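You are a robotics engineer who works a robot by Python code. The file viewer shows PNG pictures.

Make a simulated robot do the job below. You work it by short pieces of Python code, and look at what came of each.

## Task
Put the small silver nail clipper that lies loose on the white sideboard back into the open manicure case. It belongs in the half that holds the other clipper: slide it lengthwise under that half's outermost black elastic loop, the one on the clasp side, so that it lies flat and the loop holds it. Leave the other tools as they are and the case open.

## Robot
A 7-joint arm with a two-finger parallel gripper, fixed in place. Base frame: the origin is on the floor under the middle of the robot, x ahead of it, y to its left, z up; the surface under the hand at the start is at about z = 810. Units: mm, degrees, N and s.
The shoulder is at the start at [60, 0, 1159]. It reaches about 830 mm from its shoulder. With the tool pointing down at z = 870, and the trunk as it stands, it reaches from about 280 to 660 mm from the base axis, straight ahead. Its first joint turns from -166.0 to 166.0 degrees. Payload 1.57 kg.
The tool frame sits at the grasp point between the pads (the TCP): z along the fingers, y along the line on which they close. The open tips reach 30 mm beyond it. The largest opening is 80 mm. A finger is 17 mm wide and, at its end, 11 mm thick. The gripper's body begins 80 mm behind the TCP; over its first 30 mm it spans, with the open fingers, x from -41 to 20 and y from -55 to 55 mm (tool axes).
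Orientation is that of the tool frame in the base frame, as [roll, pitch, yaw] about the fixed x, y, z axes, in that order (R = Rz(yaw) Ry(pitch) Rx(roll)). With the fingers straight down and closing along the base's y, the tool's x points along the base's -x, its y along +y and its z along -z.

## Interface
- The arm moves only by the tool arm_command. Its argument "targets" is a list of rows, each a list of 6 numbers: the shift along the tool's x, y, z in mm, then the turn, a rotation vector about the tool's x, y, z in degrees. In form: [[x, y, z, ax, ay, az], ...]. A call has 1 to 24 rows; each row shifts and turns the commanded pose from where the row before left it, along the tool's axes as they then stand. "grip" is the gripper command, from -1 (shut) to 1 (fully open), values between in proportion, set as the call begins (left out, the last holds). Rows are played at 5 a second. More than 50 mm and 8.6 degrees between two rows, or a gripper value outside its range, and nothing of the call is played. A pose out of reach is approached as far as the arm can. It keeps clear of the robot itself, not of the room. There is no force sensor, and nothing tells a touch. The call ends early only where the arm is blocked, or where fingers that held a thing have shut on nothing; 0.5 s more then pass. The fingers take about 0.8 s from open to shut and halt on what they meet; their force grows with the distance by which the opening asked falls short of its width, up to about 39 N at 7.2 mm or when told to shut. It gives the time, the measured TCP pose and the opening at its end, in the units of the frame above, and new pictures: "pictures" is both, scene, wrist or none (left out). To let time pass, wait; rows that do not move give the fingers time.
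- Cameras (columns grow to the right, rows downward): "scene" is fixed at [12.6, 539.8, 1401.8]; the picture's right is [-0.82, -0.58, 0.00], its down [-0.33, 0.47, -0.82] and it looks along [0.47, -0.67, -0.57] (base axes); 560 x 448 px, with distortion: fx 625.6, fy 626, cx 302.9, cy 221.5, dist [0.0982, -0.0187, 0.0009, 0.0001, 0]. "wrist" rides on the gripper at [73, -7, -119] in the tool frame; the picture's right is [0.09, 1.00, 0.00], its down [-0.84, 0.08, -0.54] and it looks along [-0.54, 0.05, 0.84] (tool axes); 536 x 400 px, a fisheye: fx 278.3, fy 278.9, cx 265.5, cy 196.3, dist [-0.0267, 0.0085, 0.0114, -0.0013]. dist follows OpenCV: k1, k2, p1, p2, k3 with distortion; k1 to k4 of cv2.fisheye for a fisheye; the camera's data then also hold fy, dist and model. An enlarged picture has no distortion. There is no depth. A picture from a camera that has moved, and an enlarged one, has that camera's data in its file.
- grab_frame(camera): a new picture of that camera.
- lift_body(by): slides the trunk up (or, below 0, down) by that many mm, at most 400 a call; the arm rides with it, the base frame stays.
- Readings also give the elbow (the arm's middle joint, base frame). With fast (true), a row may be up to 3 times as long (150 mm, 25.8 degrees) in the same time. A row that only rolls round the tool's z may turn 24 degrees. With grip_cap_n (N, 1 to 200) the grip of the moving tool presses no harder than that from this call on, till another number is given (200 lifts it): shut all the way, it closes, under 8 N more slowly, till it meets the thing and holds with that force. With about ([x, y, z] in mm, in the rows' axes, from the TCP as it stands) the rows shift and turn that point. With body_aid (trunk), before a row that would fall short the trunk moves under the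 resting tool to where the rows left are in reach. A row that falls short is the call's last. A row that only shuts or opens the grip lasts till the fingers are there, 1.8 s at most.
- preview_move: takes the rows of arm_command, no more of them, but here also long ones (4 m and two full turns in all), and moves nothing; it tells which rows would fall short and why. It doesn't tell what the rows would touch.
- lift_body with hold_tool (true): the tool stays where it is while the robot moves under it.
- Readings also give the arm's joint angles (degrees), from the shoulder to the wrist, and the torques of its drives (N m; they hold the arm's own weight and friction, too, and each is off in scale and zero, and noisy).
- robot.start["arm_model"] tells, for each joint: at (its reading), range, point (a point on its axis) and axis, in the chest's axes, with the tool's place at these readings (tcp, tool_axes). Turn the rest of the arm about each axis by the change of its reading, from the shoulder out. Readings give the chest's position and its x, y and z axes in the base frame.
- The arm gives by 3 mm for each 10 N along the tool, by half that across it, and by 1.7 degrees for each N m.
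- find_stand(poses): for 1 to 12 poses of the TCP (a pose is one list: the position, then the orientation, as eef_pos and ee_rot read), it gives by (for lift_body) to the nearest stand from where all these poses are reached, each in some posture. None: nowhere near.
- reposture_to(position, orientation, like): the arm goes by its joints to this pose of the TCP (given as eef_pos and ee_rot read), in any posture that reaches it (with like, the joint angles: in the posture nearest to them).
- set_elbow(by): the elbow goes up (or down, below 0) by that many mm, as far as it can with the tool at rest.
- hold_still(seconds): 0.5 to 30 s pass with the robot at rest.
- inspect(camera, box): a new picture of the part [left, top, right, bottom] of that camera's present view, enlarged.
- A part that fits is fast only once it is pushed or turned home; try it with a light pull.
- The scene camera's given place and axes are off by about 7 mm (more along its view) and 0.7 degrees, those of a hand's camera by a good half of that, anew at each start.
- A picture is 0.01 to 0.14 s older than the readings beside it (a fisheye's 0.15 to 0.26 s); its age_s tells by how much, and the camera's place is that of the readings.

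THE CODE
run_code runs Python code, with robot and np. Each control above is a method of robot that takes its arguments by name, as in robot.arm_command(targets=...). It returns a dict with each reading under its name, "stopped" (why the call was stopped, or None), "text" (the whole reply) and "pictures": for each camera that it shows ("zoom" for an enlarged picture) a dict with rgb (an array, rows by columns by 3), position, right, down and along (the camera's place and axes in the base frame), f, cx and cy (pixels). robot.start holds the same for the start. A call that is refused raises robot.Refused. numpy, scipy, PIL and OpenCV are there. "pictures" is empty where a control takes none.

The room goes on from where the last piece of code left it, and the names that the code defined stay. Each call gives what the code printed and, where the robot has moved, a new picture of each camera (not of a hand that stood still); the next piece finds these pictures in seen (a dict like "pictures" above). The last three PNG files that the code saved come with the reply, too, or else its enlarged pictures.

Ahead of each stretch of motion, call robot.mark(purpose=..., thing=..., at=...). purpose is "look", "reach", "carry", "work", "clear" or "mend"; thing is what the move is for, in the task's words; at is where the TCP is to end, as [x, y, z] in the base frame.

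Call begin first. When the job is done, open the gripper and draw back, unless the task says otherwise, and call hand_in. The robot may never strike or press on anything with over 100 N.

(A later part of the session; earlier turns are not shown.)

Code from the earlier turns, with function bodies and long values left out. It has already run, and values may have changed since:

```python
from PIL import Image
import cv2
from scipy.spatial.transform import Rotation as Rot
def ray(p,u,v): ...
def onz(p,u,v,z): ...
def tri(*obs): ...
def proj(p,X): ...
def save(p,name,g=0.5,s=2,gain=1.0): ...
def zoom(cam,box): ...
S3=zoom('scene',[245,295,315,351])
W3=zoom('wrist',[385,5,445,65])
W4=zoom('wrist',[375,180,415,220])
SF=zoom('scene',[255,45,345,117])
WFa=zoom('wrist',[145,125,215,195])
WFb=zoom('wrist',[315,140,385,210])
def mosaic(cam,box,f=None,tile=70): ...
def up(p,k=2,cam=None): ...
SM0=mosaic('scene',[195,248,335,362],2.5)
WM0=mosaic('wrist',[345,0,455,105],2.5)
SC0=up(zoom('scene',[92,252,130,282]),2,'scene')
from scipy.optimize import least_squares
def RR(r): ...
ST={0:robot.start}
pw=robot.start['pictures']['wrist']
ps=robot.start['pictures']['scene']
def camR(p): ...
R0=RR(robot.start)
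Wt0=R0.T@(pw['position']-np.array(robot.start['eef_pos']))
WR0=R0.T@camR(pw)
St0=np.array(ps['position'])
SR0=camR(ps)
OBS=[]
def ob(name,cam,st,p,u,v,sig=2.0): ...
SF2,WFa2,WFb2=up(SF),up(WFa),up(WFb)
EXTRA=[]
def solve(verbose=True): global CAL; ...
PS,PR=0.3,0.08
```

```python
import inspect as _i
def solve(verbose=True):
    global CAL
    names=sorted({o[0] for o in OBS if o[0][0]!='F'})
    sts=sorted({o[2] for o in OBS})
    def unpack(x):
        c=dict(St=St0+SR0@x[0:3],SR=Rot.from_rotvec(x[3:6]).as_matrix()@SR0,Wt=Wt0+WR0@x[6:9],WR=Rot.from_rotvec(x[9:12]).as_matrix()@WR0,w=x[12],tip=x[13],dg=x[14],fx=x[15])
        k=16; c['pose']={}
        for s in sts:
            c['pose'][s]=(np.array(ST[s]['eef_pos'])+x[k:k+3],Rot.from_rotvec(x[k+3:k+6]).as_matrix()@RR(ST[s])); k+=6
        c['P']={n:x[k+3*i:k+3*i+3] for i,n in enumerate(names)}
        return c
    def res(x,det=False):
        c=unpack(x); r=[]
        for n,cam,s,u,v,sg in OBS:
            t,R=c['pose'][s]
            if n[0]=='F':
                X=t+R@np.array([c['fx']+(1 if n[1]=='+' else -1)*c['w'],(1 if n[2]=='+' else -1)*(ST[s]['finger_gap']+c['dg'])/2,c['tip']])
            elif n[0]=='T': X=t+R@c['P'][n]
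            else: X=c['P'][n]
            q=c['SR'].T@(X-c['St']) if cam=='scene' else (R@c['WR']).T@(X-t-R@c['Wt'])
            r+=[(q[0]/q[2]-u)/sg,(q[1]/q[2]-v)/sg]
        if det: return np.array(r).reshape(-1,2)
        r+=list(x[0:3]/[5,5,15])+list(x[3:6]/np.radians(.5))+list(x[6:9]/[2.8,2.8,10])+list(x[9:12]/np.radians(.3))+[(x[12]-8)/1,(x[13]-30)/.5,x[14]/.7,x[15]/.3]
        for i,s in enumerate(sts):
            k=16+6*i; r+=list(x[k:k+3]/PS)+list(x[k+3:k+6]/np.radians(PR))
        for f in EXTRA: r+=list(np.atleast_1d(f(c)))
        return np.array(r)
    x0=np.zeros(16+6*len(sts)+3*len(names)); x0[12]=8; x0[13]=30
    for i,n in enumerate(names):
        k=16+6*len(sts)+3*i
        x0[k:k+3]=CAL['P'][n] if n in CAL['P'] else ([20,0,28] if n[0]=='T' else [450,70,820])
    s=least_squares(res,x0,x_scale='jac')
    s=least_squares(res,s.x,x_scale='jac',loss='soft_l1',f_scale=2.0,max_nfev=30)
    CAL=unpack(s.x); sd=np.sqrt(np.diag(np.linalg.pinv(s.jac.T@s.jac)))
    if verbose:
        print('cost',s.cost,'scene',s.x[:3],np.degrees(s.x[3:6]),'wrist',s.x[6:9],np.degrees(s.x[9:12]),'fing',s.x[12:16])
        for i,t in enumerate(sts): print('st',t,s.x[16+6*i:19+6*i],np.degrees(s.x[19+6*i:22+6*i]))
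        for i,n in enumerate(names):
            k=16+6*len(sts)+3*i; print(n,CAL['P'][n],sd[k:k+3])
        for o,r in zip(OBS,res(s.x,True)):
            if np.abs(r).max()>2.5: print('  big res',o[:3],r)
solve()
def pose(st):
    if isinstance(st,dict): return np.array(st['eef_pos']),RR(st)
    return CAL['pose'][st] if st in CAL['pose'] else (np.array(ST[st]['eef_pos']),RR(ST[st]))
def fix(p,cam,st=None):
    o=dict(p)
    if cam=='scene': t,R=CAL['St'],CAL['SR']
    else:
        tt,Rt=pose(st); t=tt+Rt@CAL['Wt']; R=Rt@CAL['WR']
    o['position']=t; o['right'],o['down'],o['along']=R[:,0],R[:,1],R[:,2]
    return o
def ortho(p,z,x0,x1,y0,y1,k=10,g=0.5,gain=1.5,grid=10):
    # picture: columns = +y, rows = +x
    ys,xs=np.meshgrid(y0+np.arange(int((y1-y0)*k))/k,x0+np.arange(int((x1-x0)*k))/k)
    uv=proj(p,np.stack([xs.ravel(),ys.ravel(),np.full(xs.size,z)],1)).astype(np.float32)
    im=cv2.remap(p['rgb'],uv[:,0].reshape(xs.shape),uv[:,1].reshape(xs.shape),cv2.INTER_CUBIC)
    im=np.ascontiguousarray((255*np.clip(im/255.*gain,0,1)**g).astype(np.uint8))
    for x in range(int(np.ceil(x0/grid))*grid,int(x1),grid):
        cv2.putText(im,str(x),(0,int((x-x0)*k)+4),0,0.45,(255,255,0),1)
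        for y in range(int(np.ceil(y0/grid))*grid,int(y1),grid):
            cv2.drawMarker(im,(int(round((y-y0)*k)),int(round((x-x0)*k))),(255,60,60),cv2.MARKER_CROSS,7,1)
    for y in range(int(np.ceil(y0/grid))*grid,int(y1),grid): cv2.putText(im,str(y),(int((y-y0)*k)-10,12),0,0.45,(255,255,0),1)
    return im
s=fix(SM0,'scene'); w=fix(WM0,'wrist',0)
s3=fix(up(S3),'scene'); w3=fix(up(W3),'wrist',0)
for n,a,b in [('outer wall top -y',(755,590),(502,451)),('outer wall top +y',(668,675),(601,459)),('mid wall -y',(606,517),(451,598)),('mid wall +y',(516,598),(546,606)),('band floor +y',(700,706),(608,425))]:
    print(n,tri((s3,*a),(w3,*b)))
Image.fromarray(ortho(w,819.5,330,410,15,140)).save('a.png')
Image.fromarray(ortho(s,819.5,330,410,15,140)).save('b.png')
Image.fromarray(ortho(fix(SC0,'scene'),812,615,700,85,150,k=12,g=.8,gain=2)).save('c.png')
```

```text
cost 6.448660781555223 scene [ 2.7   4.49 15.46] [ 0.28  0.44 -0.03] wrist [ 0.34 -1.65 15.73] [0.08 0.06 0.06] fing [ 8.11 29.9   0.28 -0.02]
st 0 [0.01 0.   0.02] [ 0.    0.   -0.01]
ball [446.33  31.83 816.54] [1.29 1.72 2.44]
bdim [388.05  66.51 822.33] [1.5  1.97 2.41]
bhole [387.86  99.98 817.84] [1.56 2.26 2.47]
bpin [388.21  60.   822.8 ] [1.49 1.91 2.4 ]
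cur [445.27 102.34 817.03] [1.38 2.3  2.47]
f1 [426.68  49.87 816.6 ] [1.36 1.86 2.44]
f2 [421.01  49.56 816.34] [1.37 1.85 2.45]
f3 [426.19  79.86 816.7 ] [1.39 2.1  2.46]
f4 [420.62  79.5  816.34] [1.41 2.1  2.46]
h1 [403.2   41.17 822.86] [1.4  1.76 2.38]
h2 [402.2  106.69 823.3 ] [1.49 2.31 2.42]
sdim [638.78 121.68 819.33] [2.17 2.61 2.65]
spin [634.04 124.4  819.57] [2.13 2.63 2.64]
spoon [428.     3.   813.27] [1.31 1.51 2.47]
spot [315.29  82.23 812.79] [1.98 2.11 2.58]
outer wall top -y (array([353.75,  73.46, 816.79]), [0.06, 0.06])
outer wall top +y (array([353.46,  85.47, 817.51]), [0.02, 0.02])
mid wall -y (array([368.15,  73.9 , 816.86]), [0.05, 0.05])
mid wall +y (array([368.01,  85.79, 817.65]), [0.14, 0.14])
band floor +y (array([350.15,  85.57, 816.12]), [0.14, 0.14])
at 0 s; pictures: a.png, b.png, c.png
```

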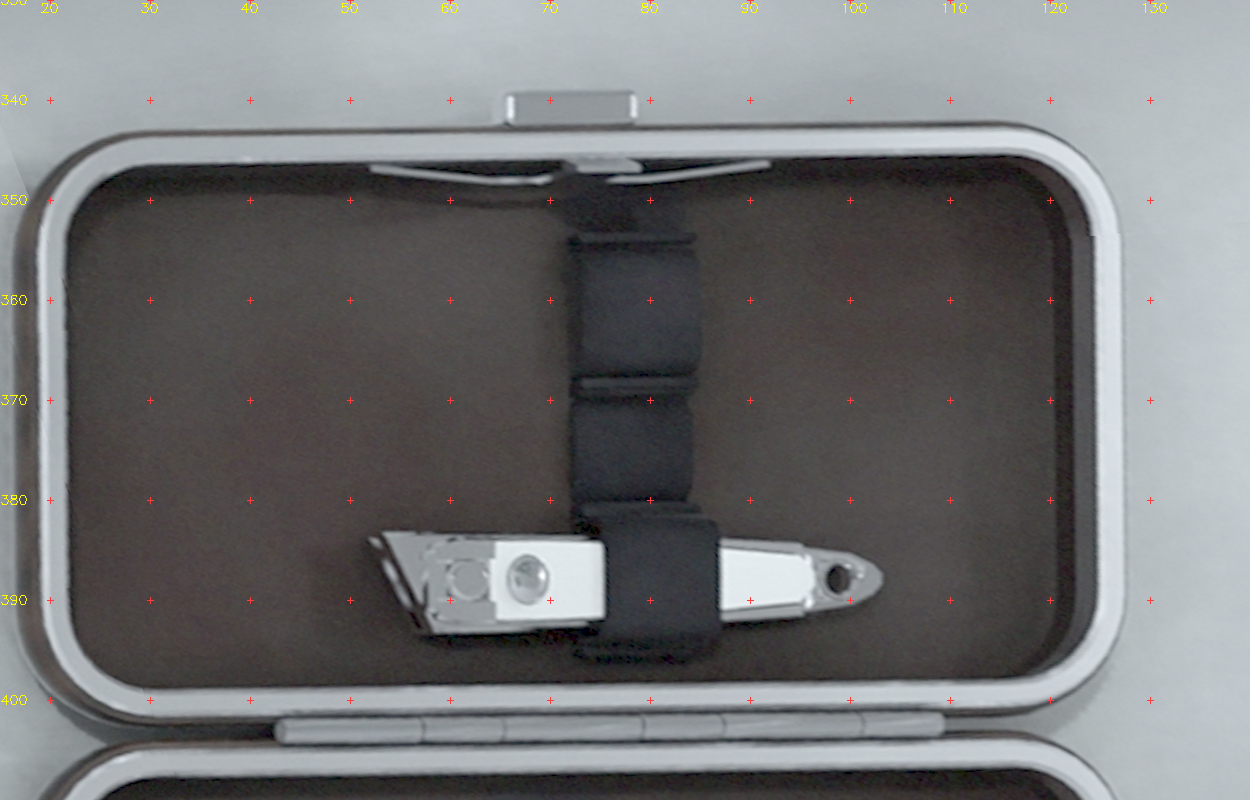

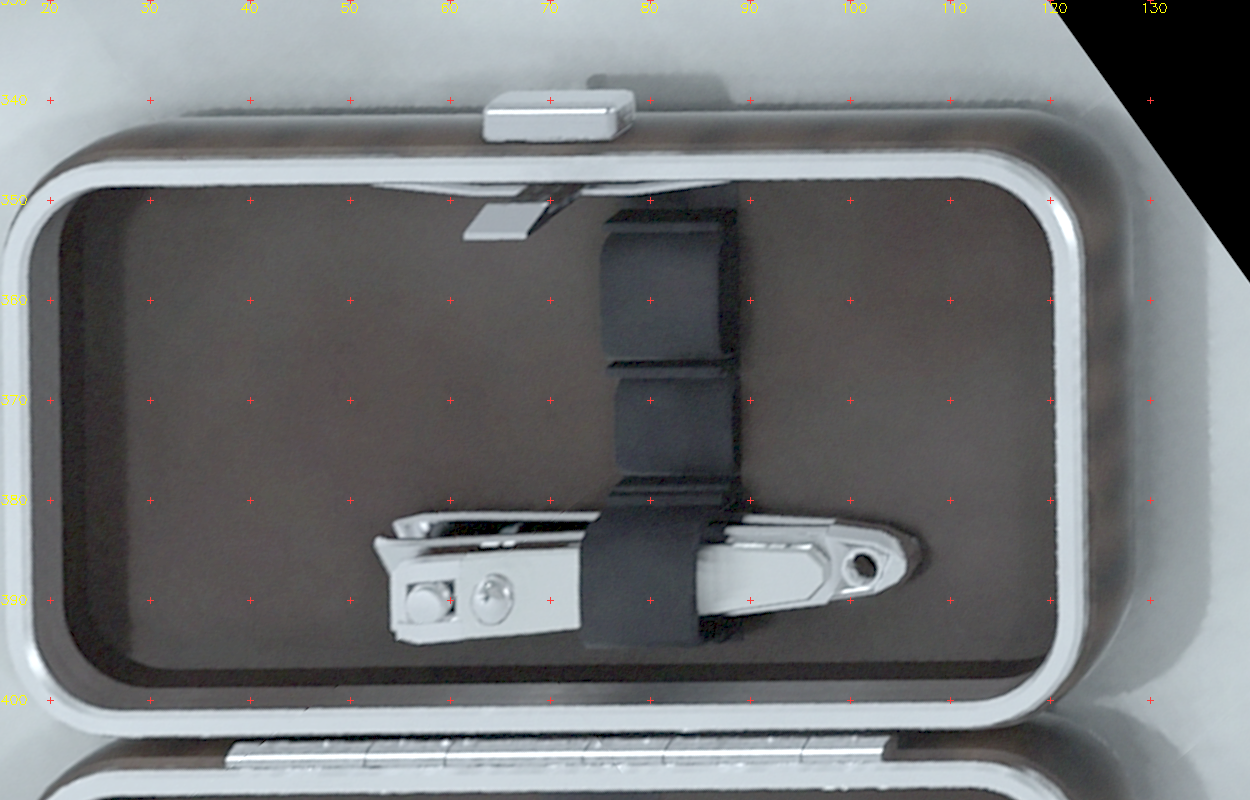

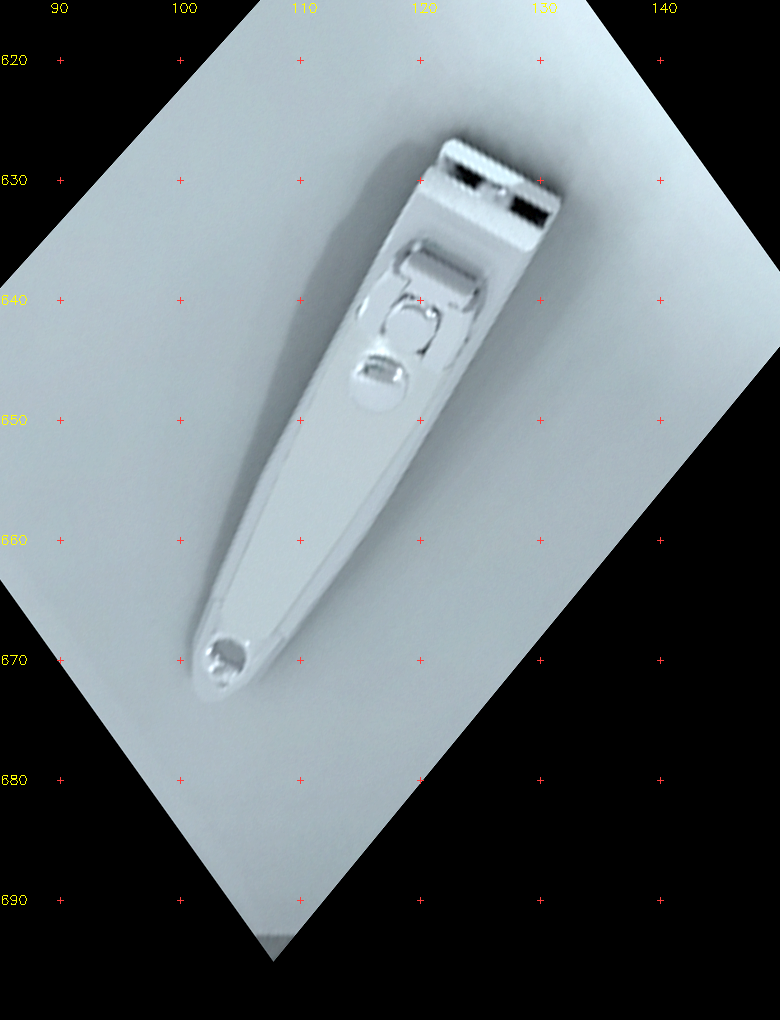

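```python
def Rtool(az,lean=0.0):
    """az: azimuth of the clipper's tail (tool -x); lean>0: tail dips"""
    return Rot.from_euler('z',az,degrees=True).as_matrix()@Rot.from_euler('y',lean,degrees=True).as_matrix()@np.diag([-1.,1,-1])
def eul(R): return list(Rot.from_matrix(R).as_euler('xyz',degrees=True))
def rows_for(p0,Ra,poses):
    out=[]
    for p,R in poses:
        out.append([float(v) for v in list(Ra.T@(np.array(p)-p0))+list(Rot.from_matrix(Ra.T@R).as_rotvec(degrees=True))]); p0,Ra=np.array(p,float),R
    return out
def line(p0,Ra,p1,Rb,n,ease=True):
    rv=Rot.from_matrix(Ra.T@Rb).as_rotvec(); o=[]
    for i in range(1,n+1):
        t=i/n
        if ease: t=0.5*t+0.5*(3*t*t-2*t**3)
        o.append((np.array(p0)+(np.array(p1)-np.array(p0))*t,Ra@Rot.from_rotvec(rv*t).as_matrix()))
    return o
P0=np.array(robot.start['eef_pos'])
print(robot.find_stand(poses=[[629,127,843]+eul(Rtool(-28)),[361,35,853]+eul(Rtool(90,10))])['text'])
for lean in (0,-4):
    ps_=[([590,110,930],Rtool(-28,lean)),([629,127,880],Rtool(-28,lean)),([629,127,843],Rtool(-28,lean)),([610,120,900],Rtool(-28,lean)),([361,30,890],Rtool(90,10)),([361,35,853],Rtool(90,10))]
    print(robot.preview_move(targets=rows_for(P0,R0,ps_))['text'])
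A=up(zoom('scene',[270,70,400,174])); save(A,'a.png',.7,1,1.3)
B=up(zoom('wrist',[0,140,130,270])); save(B,'b.png',.7,1,1.3)
C=up(zoom('scene',[0,150,230,334])); save(C,'c.png',.9,1,1.6)
```

```text
by: None
every row is in reach
every row is in reach
at 0 s; pictures: scene, wrist, a.png, b.png, c.png
```

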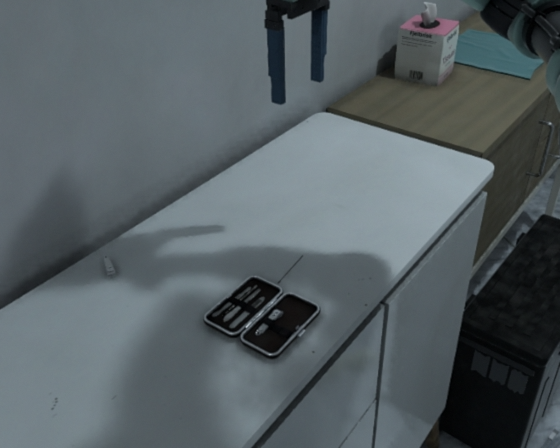

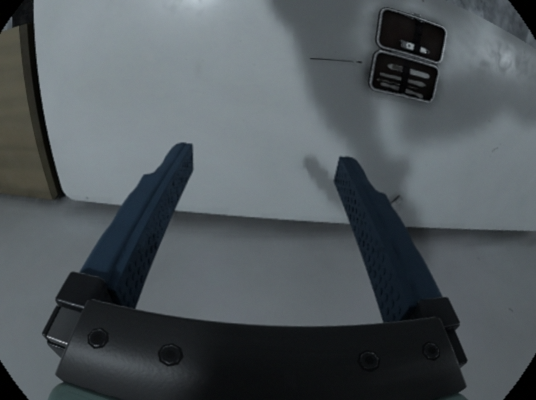

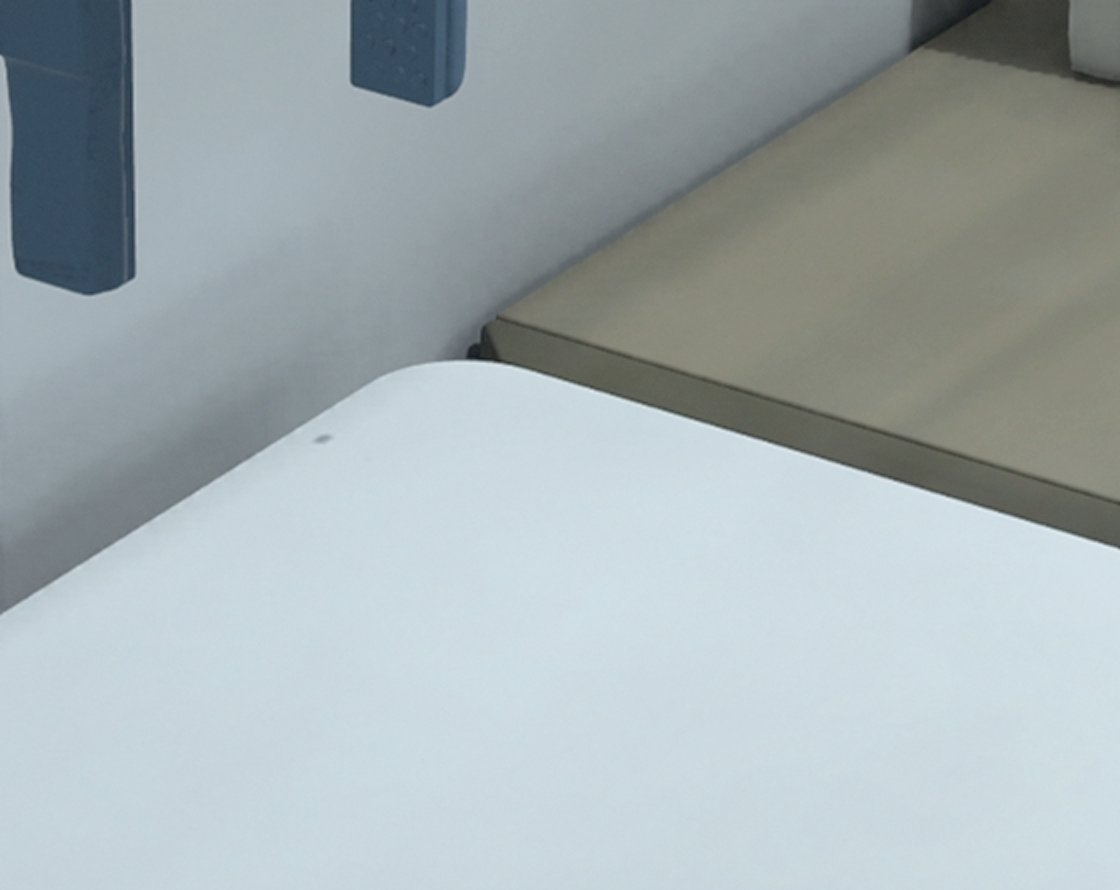

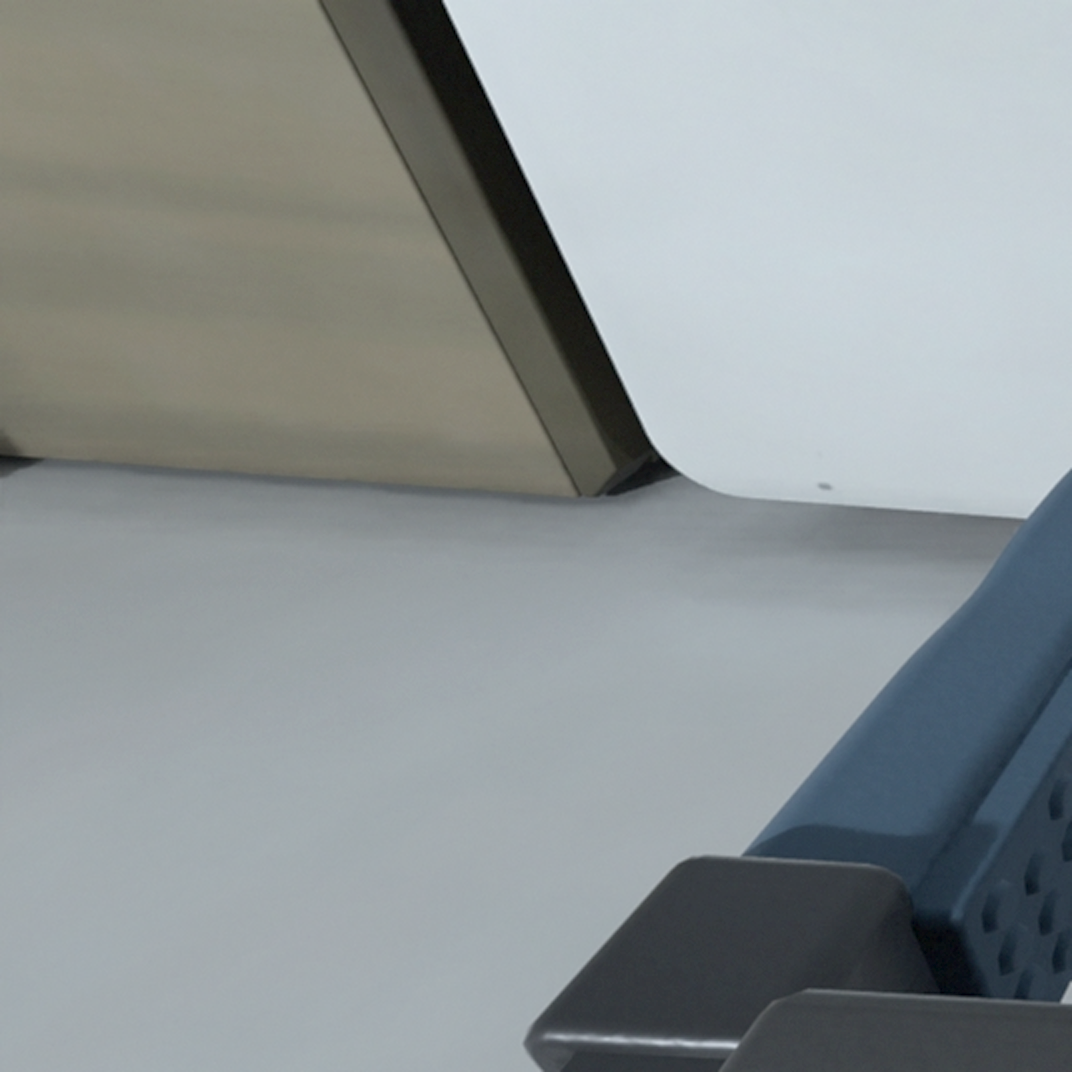

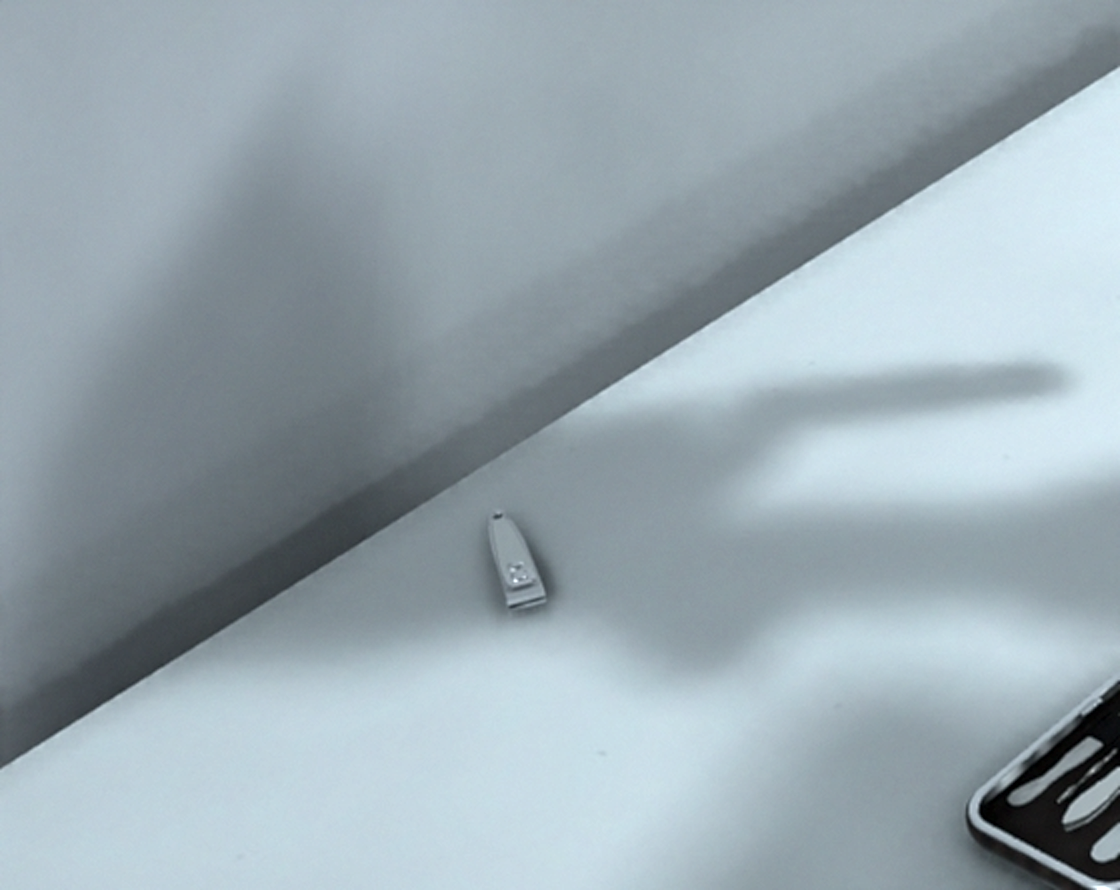

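```python
ob('spot2','scene',0,A,322,439); ob('spot2','wrist',0,B,825,486)
ob('wood','scene',0,A,497,317); ob('wood','wrist',0,B,580,495)
EXTRA.append(lambda c:[(c['P']['spot2'][2]-c['P']['spot'][2])/0.1,(c['P']['spoon'][2]-0.8-c['P']['spot'][2])/0.5])
solve()
print(onz(fix(C,'scene'),470,476,CAL['P']['spot'][2]))
for ps_ in ([[629,127,843]+eul(Rtool(-28))],[[361,35,853]+eul(Rtool(90,10))],[[361,35,853]+eul(Rtool(90,0))]):
    print(ps_,robot.find_stand(poses=[[float(v) for v in q] for q in ps_])['text'])
pv=robot.preview_move(targets=rows_for(P0,R0,[([590,110,930],Rtool(-28)),([629,127,843],Rtool(-28))])); print({k:v for k,v in pv.items() if k!='pictures'})
```

```text
cost 6.597197014193337 scene [ 2.83  4.27 15.58] [ 0.3   0.43 -0.03] wrist [ 0.51 -1.78 15.68] [0.13 0.   0.08] fing [ 8.12 29.9   0.29 -0.02]
st 0 [0.01 0.   0.01] [ 0.   -0.   -0.01]
ball [446.61  31.64 816.36] [1.14 1.68 2.34]
bdim [388.33  66.32 822.12] [1.37 1.92 2.31]
bhole [388.16  99.78 817.62] [1.43 2.21 2.37]
bpin [388.49  59.81 822.6 ] [1.36 1.87 2.3 ]
cur [445.58 102.15 816.83] [1.23 2.25 2.38]
f1 [426.96  49.69 816.41] [1.22 1.81 2.35]
f2 [421.29  49.38 816.15] [1.23 1.8  2.35]
f3 [426.49  79.66 816.5 ] [1.24 2.05 2.37]
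f4 [420.92  79.31 816.13] [1.26 2.05 2.37]
h1 [403.47  40.99 822.67] [1.27 1.72 2.29]
h2 [402.5  106.49 823.08] [1.35 2.26 2.32]
sdim [639.16 121.5  819.19] [2.04 2.55 2.55]
spin [634.42 124.21 819.43] [2.   2.57 2.54]
spoon [428.25   2.84 813.15] [1.18 1.47 2.37]
spot [315.58  82.02 812.49] [1.88 2.06 2.42]
spot2 [ 684.55 -432.32  812.49] [2.84 3.87 2.42]
wood [ 716.83 -557.95  787.9 ] [4.91 7.65 4.43]
[692.34  95.56 812.49]
[[629, 127, 843, np.float64(180.0), np.float64(0.0), np.float64(152.0)]] by: None
[[361, 35, 853, np.float64(179.99999999999997), np.float64(-9.99999999999999), np.float64(-90.00000000000003)]] by: 0.0
[[361, 35, 853, np.float64(179.99999999999997), np.float64(0.0), np.float64(-90.00000000000003)]] by: 0.0
{'stopped': None, 'text': 'every row is in reach', 'every row is in reach': ''}
at 0 s; pictures: scene, wrist
```

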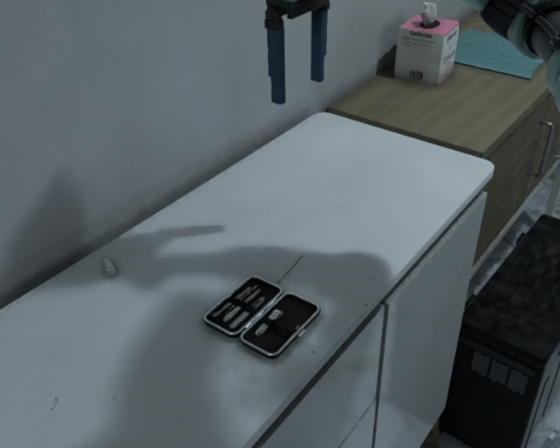

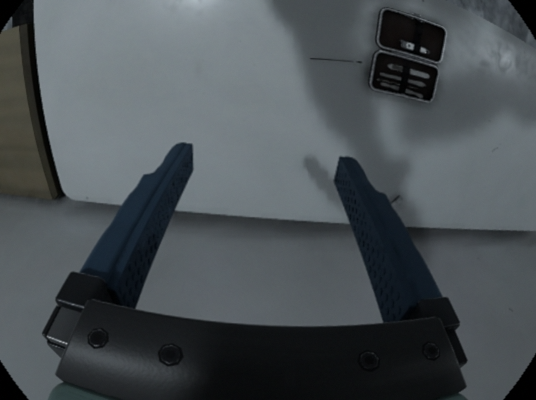

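```python
CMD=[P0.copy(),R0.copy()]
LAST=None
def go(poses,**kw):
    global LAST
    r=robot.arm_command(targets=rows_for(CMD[0],CMD[1],poses),**kw)
    CMD[0],CMD[1]=np.array(poses[-1][0],float),poses[-1][1]
    LAST=r; k=max(ST)+1; ST[k]=r
    print('station',k,'stopped',r['stopped']); print(r['text'])
    print('cmd',CMD[0],'err',np.array(r['eef_pos'])-CMD[0],Rot.from_matrix(RR(r)@CMD[1].T).as_rotvec(degrees=True))
    return r
robot.mark(purpose='reach',thing='small silver nail clipper',at=[630,126,843])
r=go(line(P0,R0,[627,127,888],Rtool(-28.5),12),grip=-0.35)
```

```text
station 1 stopped None
time: 2.9
eef_pos: [628.5, 127.1, 888.6]
ee_rot: [179.9, 0.1, 151.2]
finger_gap: 25.7
joint angles: [8.3, 85.9, -90.9, 41.7, 87.9, -86.3, 62.2]
joint torques: [-0.58, 18.91, 4.8, -0.19, -0.22, 0.1, 0.04]
elbow: [359.8, -12.6, 1135.0]
joints allow a turn about the tool's z of: [110.0, -230.0]
trunk travel left (down, up): [-534.0, 456.0]
chest position: [0.2, -0.3, 1155.1]
chest axes: [[1.0, 0.0, 0.0], [0.0, 1.0, 0.0], [0.0, 0.0, 1.0]]
cmd [627. 127. 888.] err [1.5 0.1 0.6] [ 0.04 -0.14 -0.3 ]
at 3 s; pictures: scene, wrist
```

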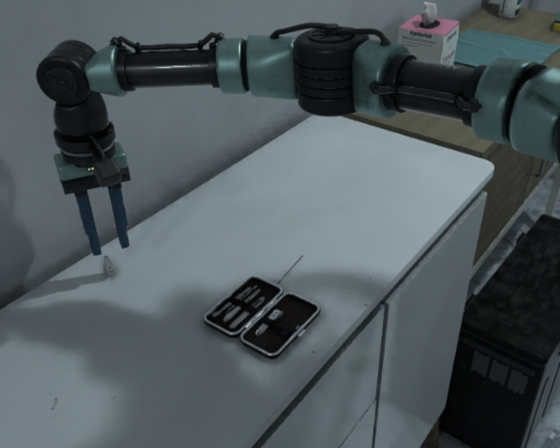

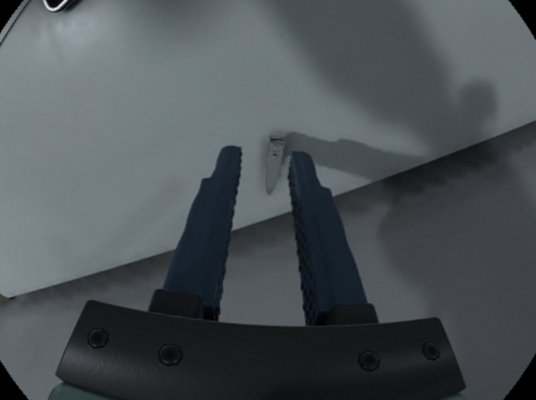

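```python
pw1=r['pictures']['wrist']; print(RR(r).T@(pw1['position']-np.array(r['eef_pos'])), Rot.from_matrix(RR(r).T@camR(pw1)@WR0.T).as_rotvec(degrees=True))
S_1=up(zoom('scene',[75,228,143,282])); save(S_1,'a.png',.7,1,1.6)
W_1=up(zoom('wrist',[228,122,308,202]),2.5); save(W_1,'b.png',.7,1,1.6)
W_1b=up(zoom('wrist',[0,265,50,315]),1); save(W_1b,'c.png',.7,1,1.6)
```

```text
Traceback (most recent call last):
  File "code10", line 2, in <module>
    pw1=r['pictures']['wrist']; print(RR(r).T@(pw1['position']-np.array(r['eef_pos'])), Rot.from_matrix(RR(r).T@camR(pw1)@WR0.T).as_rotvec(degrees=True))
        ~~~~~~~~~~~~~^^^^^^^^^
KeyError: 'wrist'
at 3 s; pictures: none, as the robot has not moved
```

```python
pw1=seen['wrist']; print(RR(r).T@(pw1['position']-np.array(r['eef_pos'])), Rot.from_matrix(RR(r).T@camR(pw1)@WR0.T).as_rotvec(degrees=True))
S_1=up(zoom('scene',[75,228,143,282])); save(S_1,'a.png',.7,1,1.6)
W_1=up(zoom('wrist',[228,122,308,202]),2.5); save(W_1,'b.png',.7,1,1.6)
W_1b=up(zoom('wrist',[0,265,50,315]),1); save(W_1b,'c.png',.7,1,1.6)
```

```text
[  75.08   -8.77 -119.25] [0.01 0.08 0.02]
at 3 s; pictures: a.png, b.png, c.png
```

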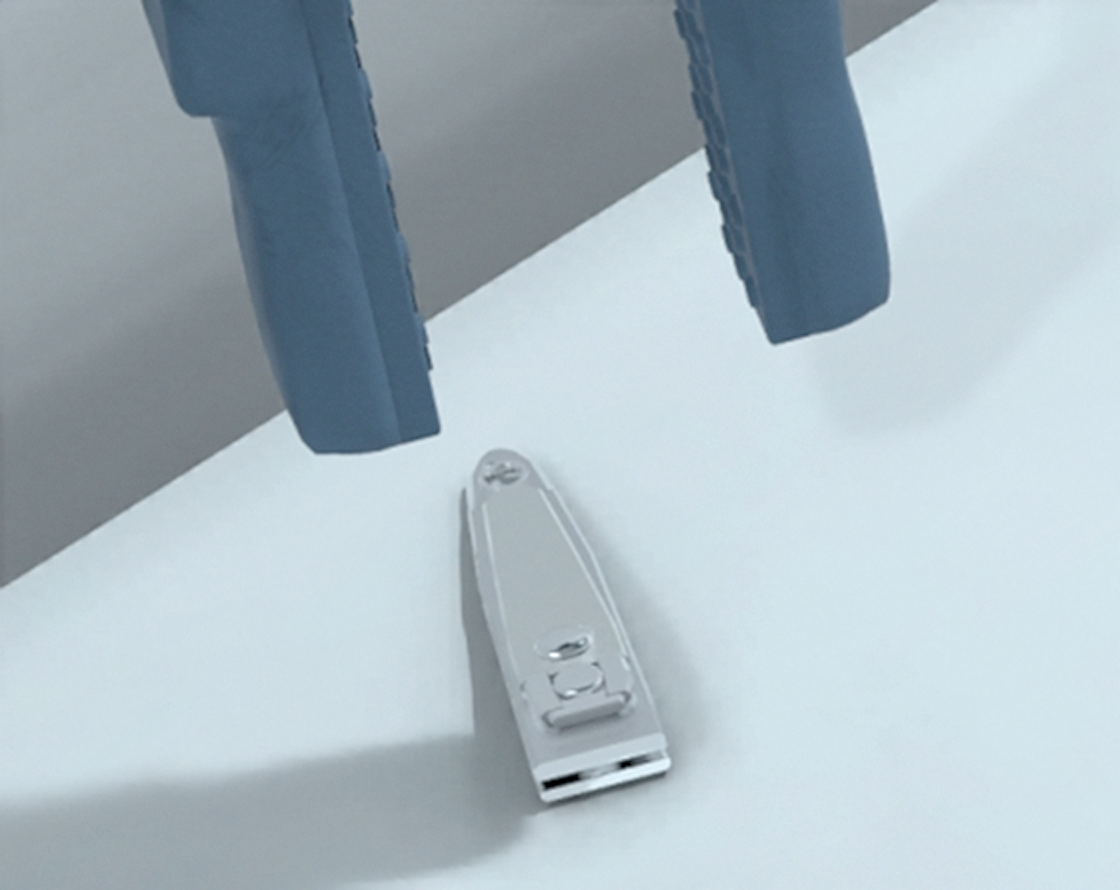

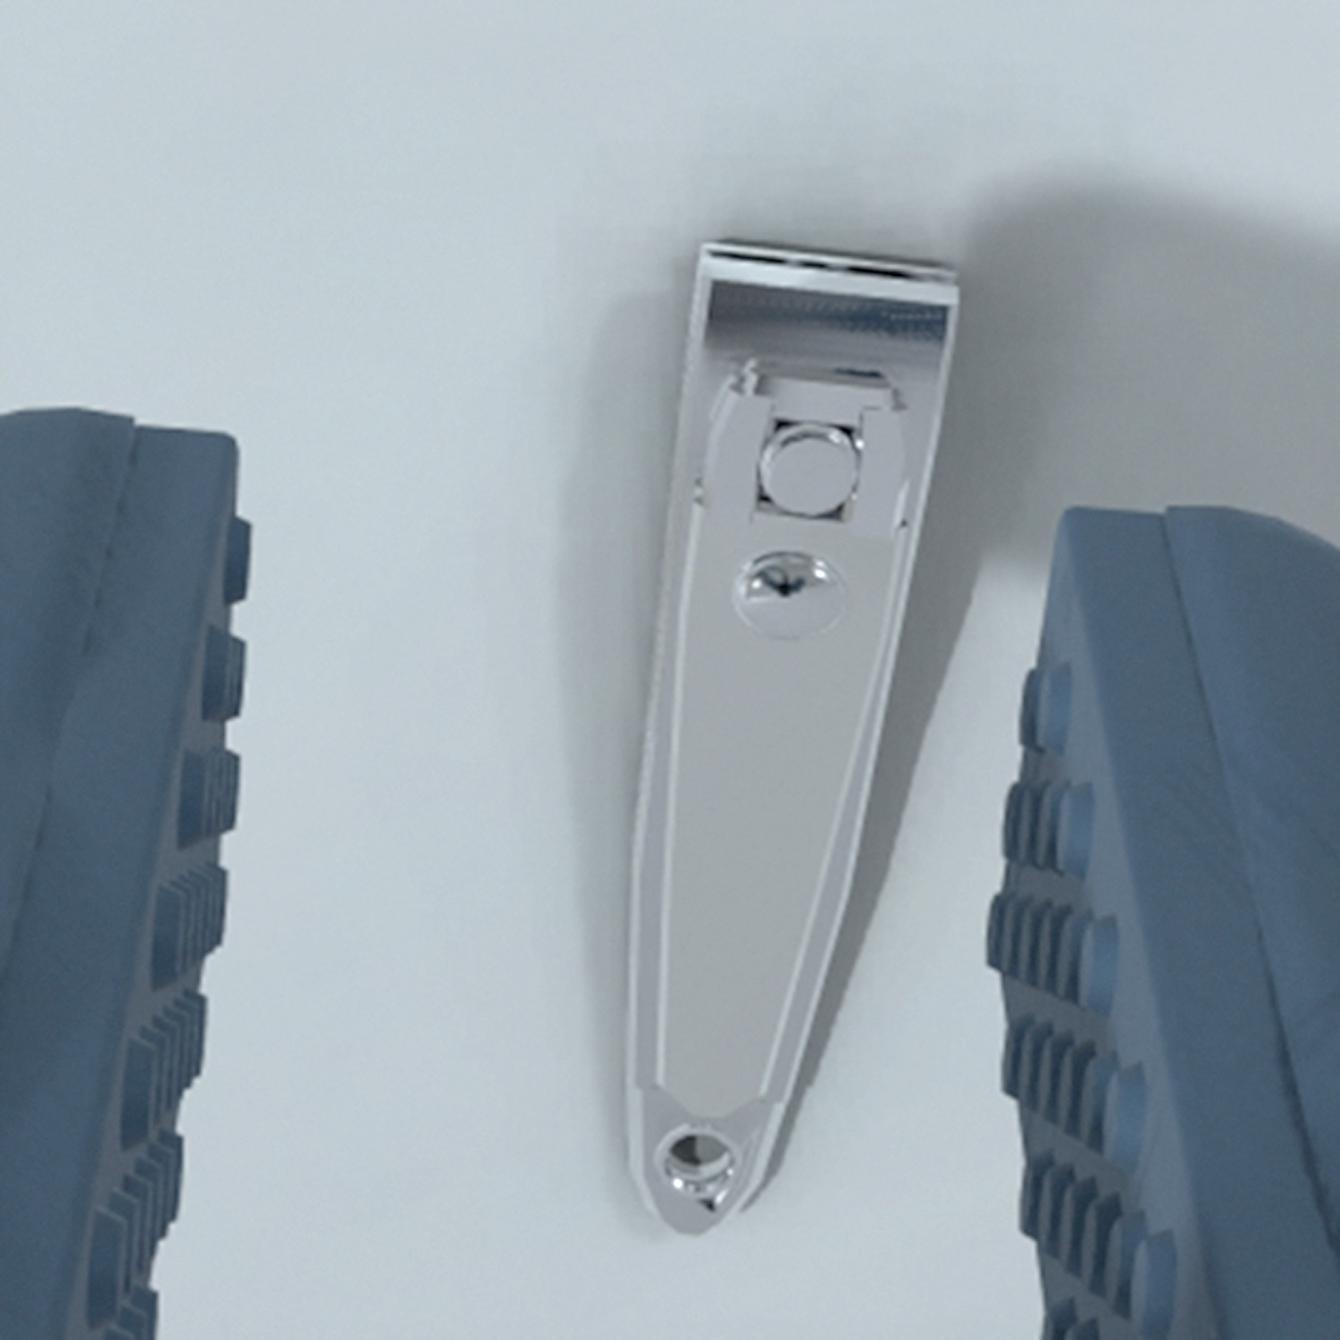

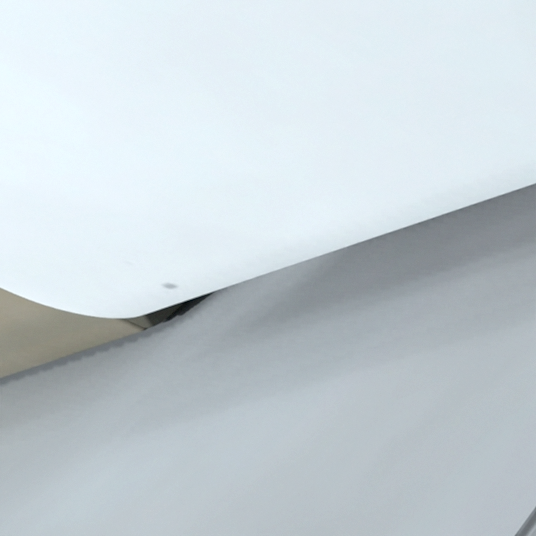

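```python
print(W_1['position'],pw1['position'])
CAMP={0:pw,1:W_1}
MNT=np.array([73,-7,-119.])
def camterm(c):
    o=[]
    for s,p in CAMP.items():
        if s in c['pose']:
            t,R=c['pose'][s]; o+=list((t+R@MNT-p['position'])/0.8)
    return o
EXTRA.append(camterm); PS=0.8
ob('F++','scene',1,S_1,441,433,3); ob('F+-','scene',1,S_1,772,346,3)
ob('F+-','wrist',1,W_1,238,433,5); ob('F++','wrist',1,W_1,1064,505,5)
for n,a,b in [('spin',(577,680),(808,472)),('sdim',(564,643),(791,594)),('shole',(503,472),(697,1162)),('stip',(499,449),(692,1234)),('sjA',(541,800),(957,269)),('sjB',(671,767),(703,241)),('suA',(533,768),(959,294)),('suB',(664,734),(701,266))]:
    ob(n,'scene',1,S_1,*a,3); ob(n,'wrist',1,W_1,*b,4)
ob('spot2','wrist',1,W_1b,170,286,2)
solve()
t,R=pose(1); print(t,eul(R))
for n in ['sjA','sjB','suA','suB','spin','sdim','shole','stip']: print(n,R.T@(CAL['P'][n]-t))
```

```text
[ 558.2  155.5 1007.7] [ 558.2  155.5 1007.7]
cost 44.84982902772919 scene [ 5.15  4.63 -1.26] [ 0.62  0.22 -0.01] wrist [ 0.18 -2.11 13.81] [ 0.04 -0.2   0.02] fing [ 8.22 29.91  1.36 -0.03]
st 0 [0.1  0.14 1.06] [ 0.11 -0.02 -0.08]
st 1 [-1.36 -0.33  0.1 ] [-0.07  0.04  0.07]
ball [447.41  35.16 813.13] [0.76 0.65 0.93]
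bdim [388.06  70.38 818.87] [0.8  0.72 0.94]
bhole [387.92 104.48 814.38] [0.82 0.75 0.95]
bpin [388.22  63.76 819.34] [0.8  0.72 0.94]
cur [446.43 106.94 813.84] [0.79 0.69 0.93]
f1 [427.42  53.51 813.16] [0.79 0.68 0.94]
f2 [421.64  53.19 812.87] [0.78 0.68 0.94]
f3 [426.96  84.03 813.35] [0.79 0.69 0.93]
f4 [421.29  83.67 812.95] [0.79 0.7  0.94]
h1 [403.46  44.61 819.41] [0.78 0.69 0.93]
h2 [402.51 111.29 820.05] [0.81 0.74 0.93]
sdim [644.21 126.73 816.99] [0.87 0.63 0.92]
shole [671.86 110.79 813.1 ] [1.01 0.68 1.12]
sjA [635.51 138.23 811.25] [0.9  0.65 0.99]
sjB [630.09 128.6  810.95] [0.89 0.64 0.99]
spin [639.14 129.59 817.26] [0.86 0.63 0.92]
spoon [428.73   5.83 809.6 ] [0.77 0.67 0.95]
spot [314.02  86.38 808.81] [0.9  0.83 0.97]
spot2 [ 688.58 -436.04  808.81] [1.6  1.95 0.97]
stip [675.63 108.71 812.7 ] [1.03 0.7  1.14]
suA [635.17 138.29 815.09] [0.89 0.64 0.98]
suB [629.69 128.68 814.96] [0.88 0.64 0.98]
wood [ 723.66 -566.42  781.56] [3.61 5.03 3.38]
  big res ('F++', 'scene', 1) [8.83 0.14]
  big res ('F+-', 'scene', 1) [ 6.31 -0.06]
[627.14 126.77 888.7 ] [np.float64(179.98119054605968), np.float64(0.10002327659207365), np.float64(151.2672707599888)]
sjA [-1.7  14.05 77.46]
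sjB [-1.57  3.   77.76]
suA [-1.38 13.93 73.62]
suB [-1.2   2.87 73.75]
spin [-9.05  8.22 71.46]
sdim [-14.86   8.15  71.74]
shole [-46.77   7.46  75.68]
stip [-51.08   7.45  76.09]
at 3 s; pictures: none, as the robot has not moved
```

```python
WM1=mosaic('wrist',[160,125,380,335],2.5); SM1=mosaic('scene',[50,180,180,284],2.5)
def fingers_overlay(p,cam,st,g=.7,gain=1.6,L=75):
    q=fix(p,cam,st); t,R=pose(st); im=np.ascontiguousarray((255*np.clip(p['rgb']/255.*gain,0,1)**g).astype(np.uint8))
    gap=(ST[st]['finger_gap']+CAL['dg'])/2
    for sy in(-1,1):
        for sx in (-1,1):
            for z in np.arange(0,L+1,15):
                u,v=proj(q,t+R@np.array([sx*CAL['w'],sy*gap,CAL['tip']-z]))[0]
                cv2.drawMarker(im,(int(round(u)),int(round(v))),(255,0,0) if sx>0 else (255,255,0),cv2.MARKER_CROSS,9,1)
    for n,X in CAL['P'].items():
        if n[0]=='T': X=t+R@X
        u,v=proj(q,X)[0]
        if 0<u<im.shape[1] and 0<v<im.shape[0]: cv2.drawMarker(im,(int(round(u)),int(round(v))),(0,255,0),cv2.MARKER_CROSS,9,1)
    return im
Image.fromarray(fingers_overlay(WM1,'wrist',1)).save('a.png'); Image.fromarray(fingers_overlay(SM1,'scene',1)).save('b.png')
```

```text
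at 3 s; pictures: a.png, b.png
```

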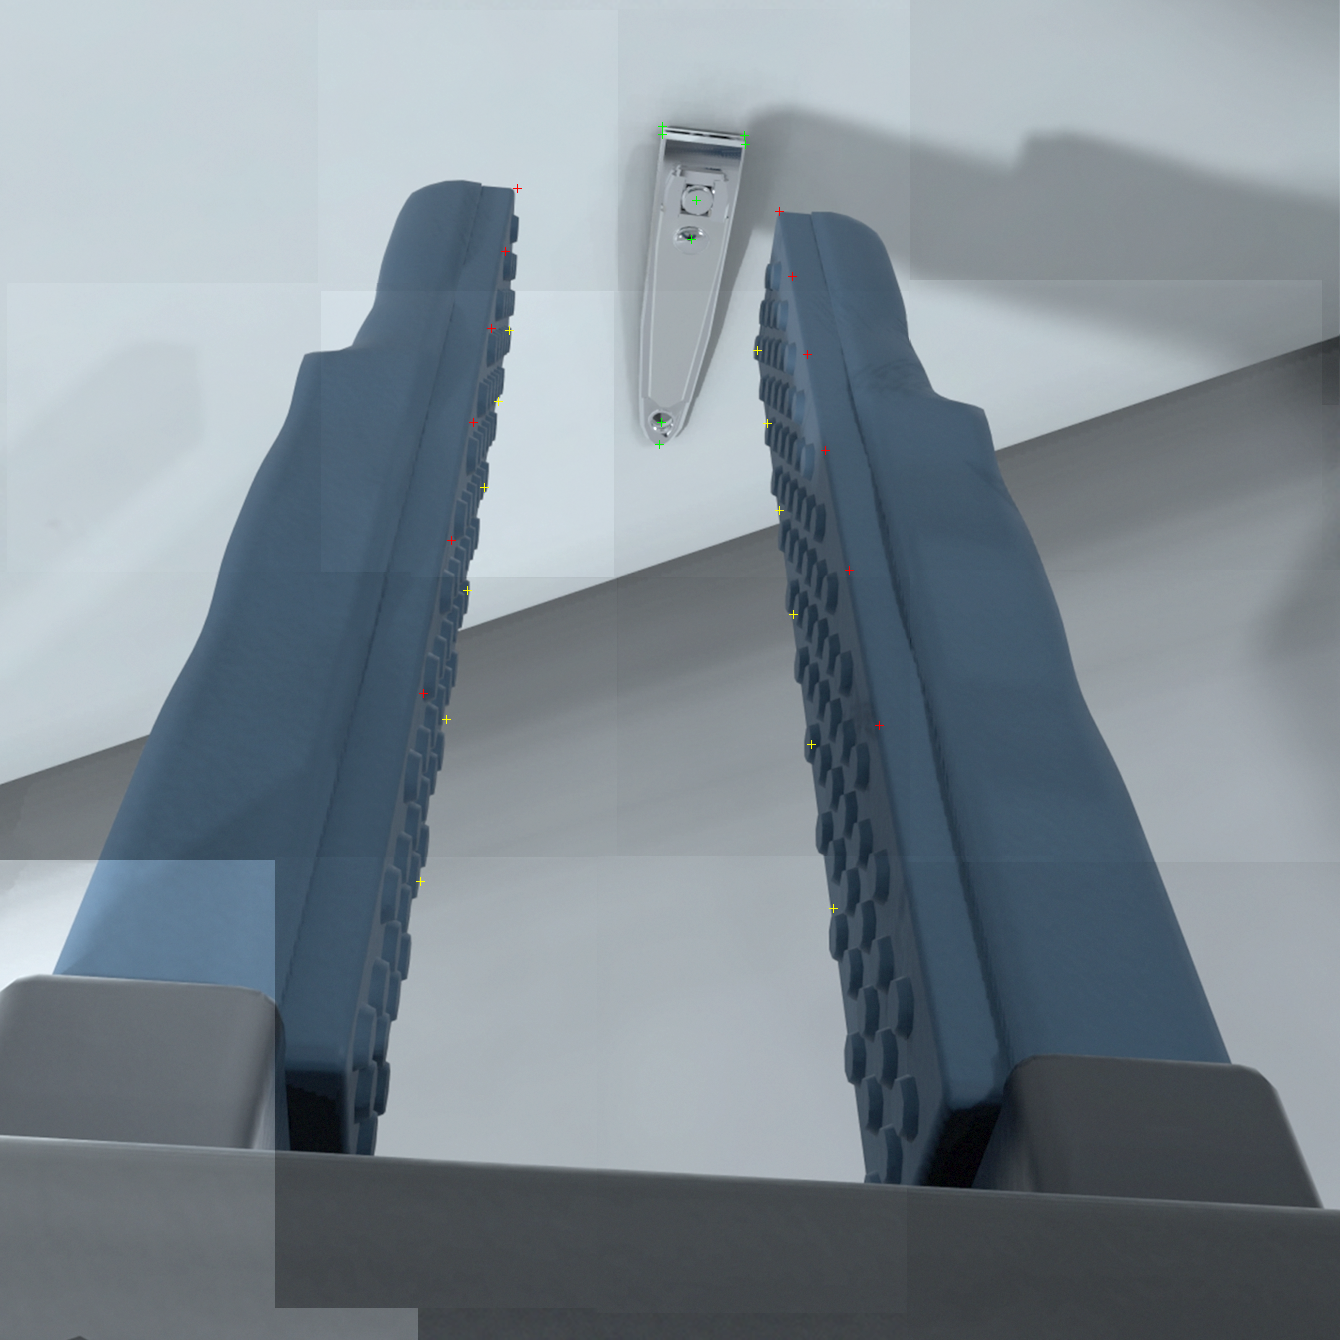

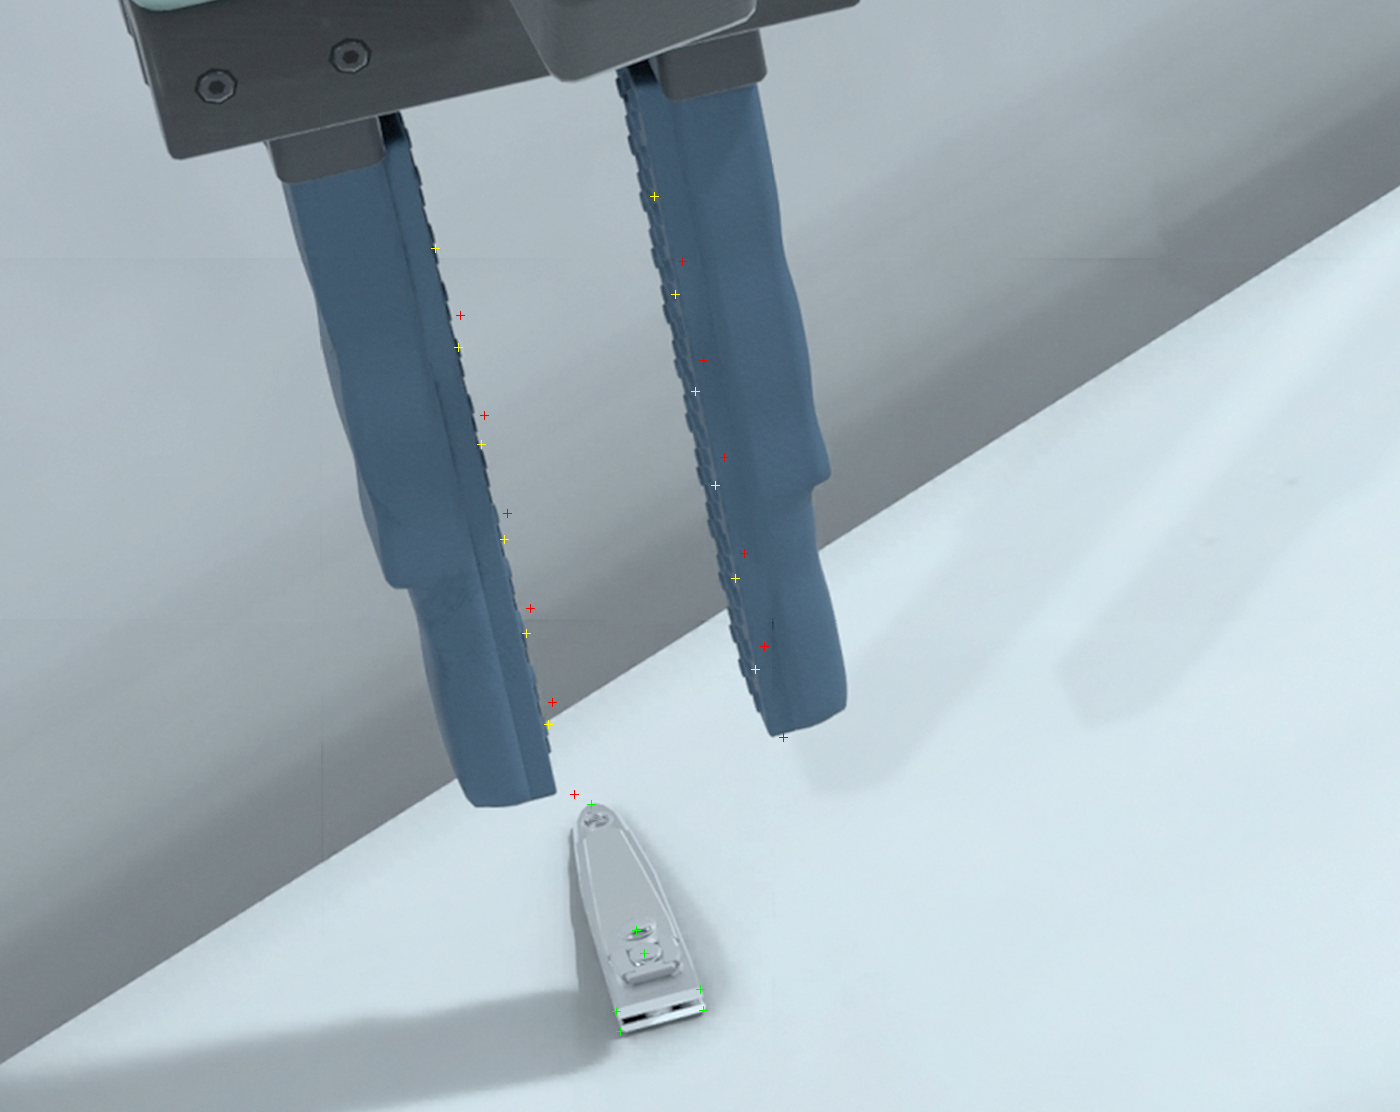

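```python
print(W_1['age_s'],S_1['age_s'])
h=robot.hold_still(seconds=0.5); print(h['text'])
W_1n=up(zoom('wrist',[228,122,308,202]),2.5); S_1n=up(zoom('scene',[75,228,143,282]))
print(W_1n['position'],W_1n['age_s'])
def track(a,b,u,v,h=40,s=80):
    ga=cv2.cvtColor(a['rgb'],cv2.COLOR_RGB2GRAY); gb=cv2.cvtColor(b['rgb'],cv2.COLOR_RGB2GRAY)
    T=ga[v-h:v+h+1,u-h:u+h+1]; l=max(0,u-h-s); t=max(0,v-h-s)
    m=cv2.matchTemplate(gb[t:v+h+s+1,l:u+h+s+1],T,cv2.TM_CCOEFF_NORMED); _,mx,_,loc=cv2.minMaxLoc(m)
    return l+loc[0]+h,t+loc[1]+h,round(mx,2)
print(track(W_1,W_1n,808,472),track(W_1,W_1n,238,433),track(S_1,S_1n,441,433),track(S_1,S_1n,577,680))
```

```text
0.181 0.053
time: 3.4
eef_pos: [628.5, 127.0, 888.5]
ee_rot: [179.8, 0.2, 151.2]
finger_gap: 25.7
joint angles: [8.5, 85.9, -90.9, 42.1, 87.9, -86.2, 62.4]
joint torques: [-0.86, 19.74, 4.85, -0.1, -0.11, 0.05, 0.03]
elbow: [359.2, -14.7, 1135.1]
trunk travel left (down, up): [-534.0, 456.0]
chest position: [0.2, -0.3, 1155.1]
chest axes: [[1.0, 0.0, 0.0], [0.0, 1.0, 0.0], [0.0, 0.0, 1.0]]
[ 559.2  155.2 1008.2] 0.16
(752, 464, 0.95) (238, 433, 1.0) (442, 433, 1.0) (577, 680, 1.0)
at 3 s; pictures: scene, wrist, 072_zoom.png, 073_zoom.png
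```

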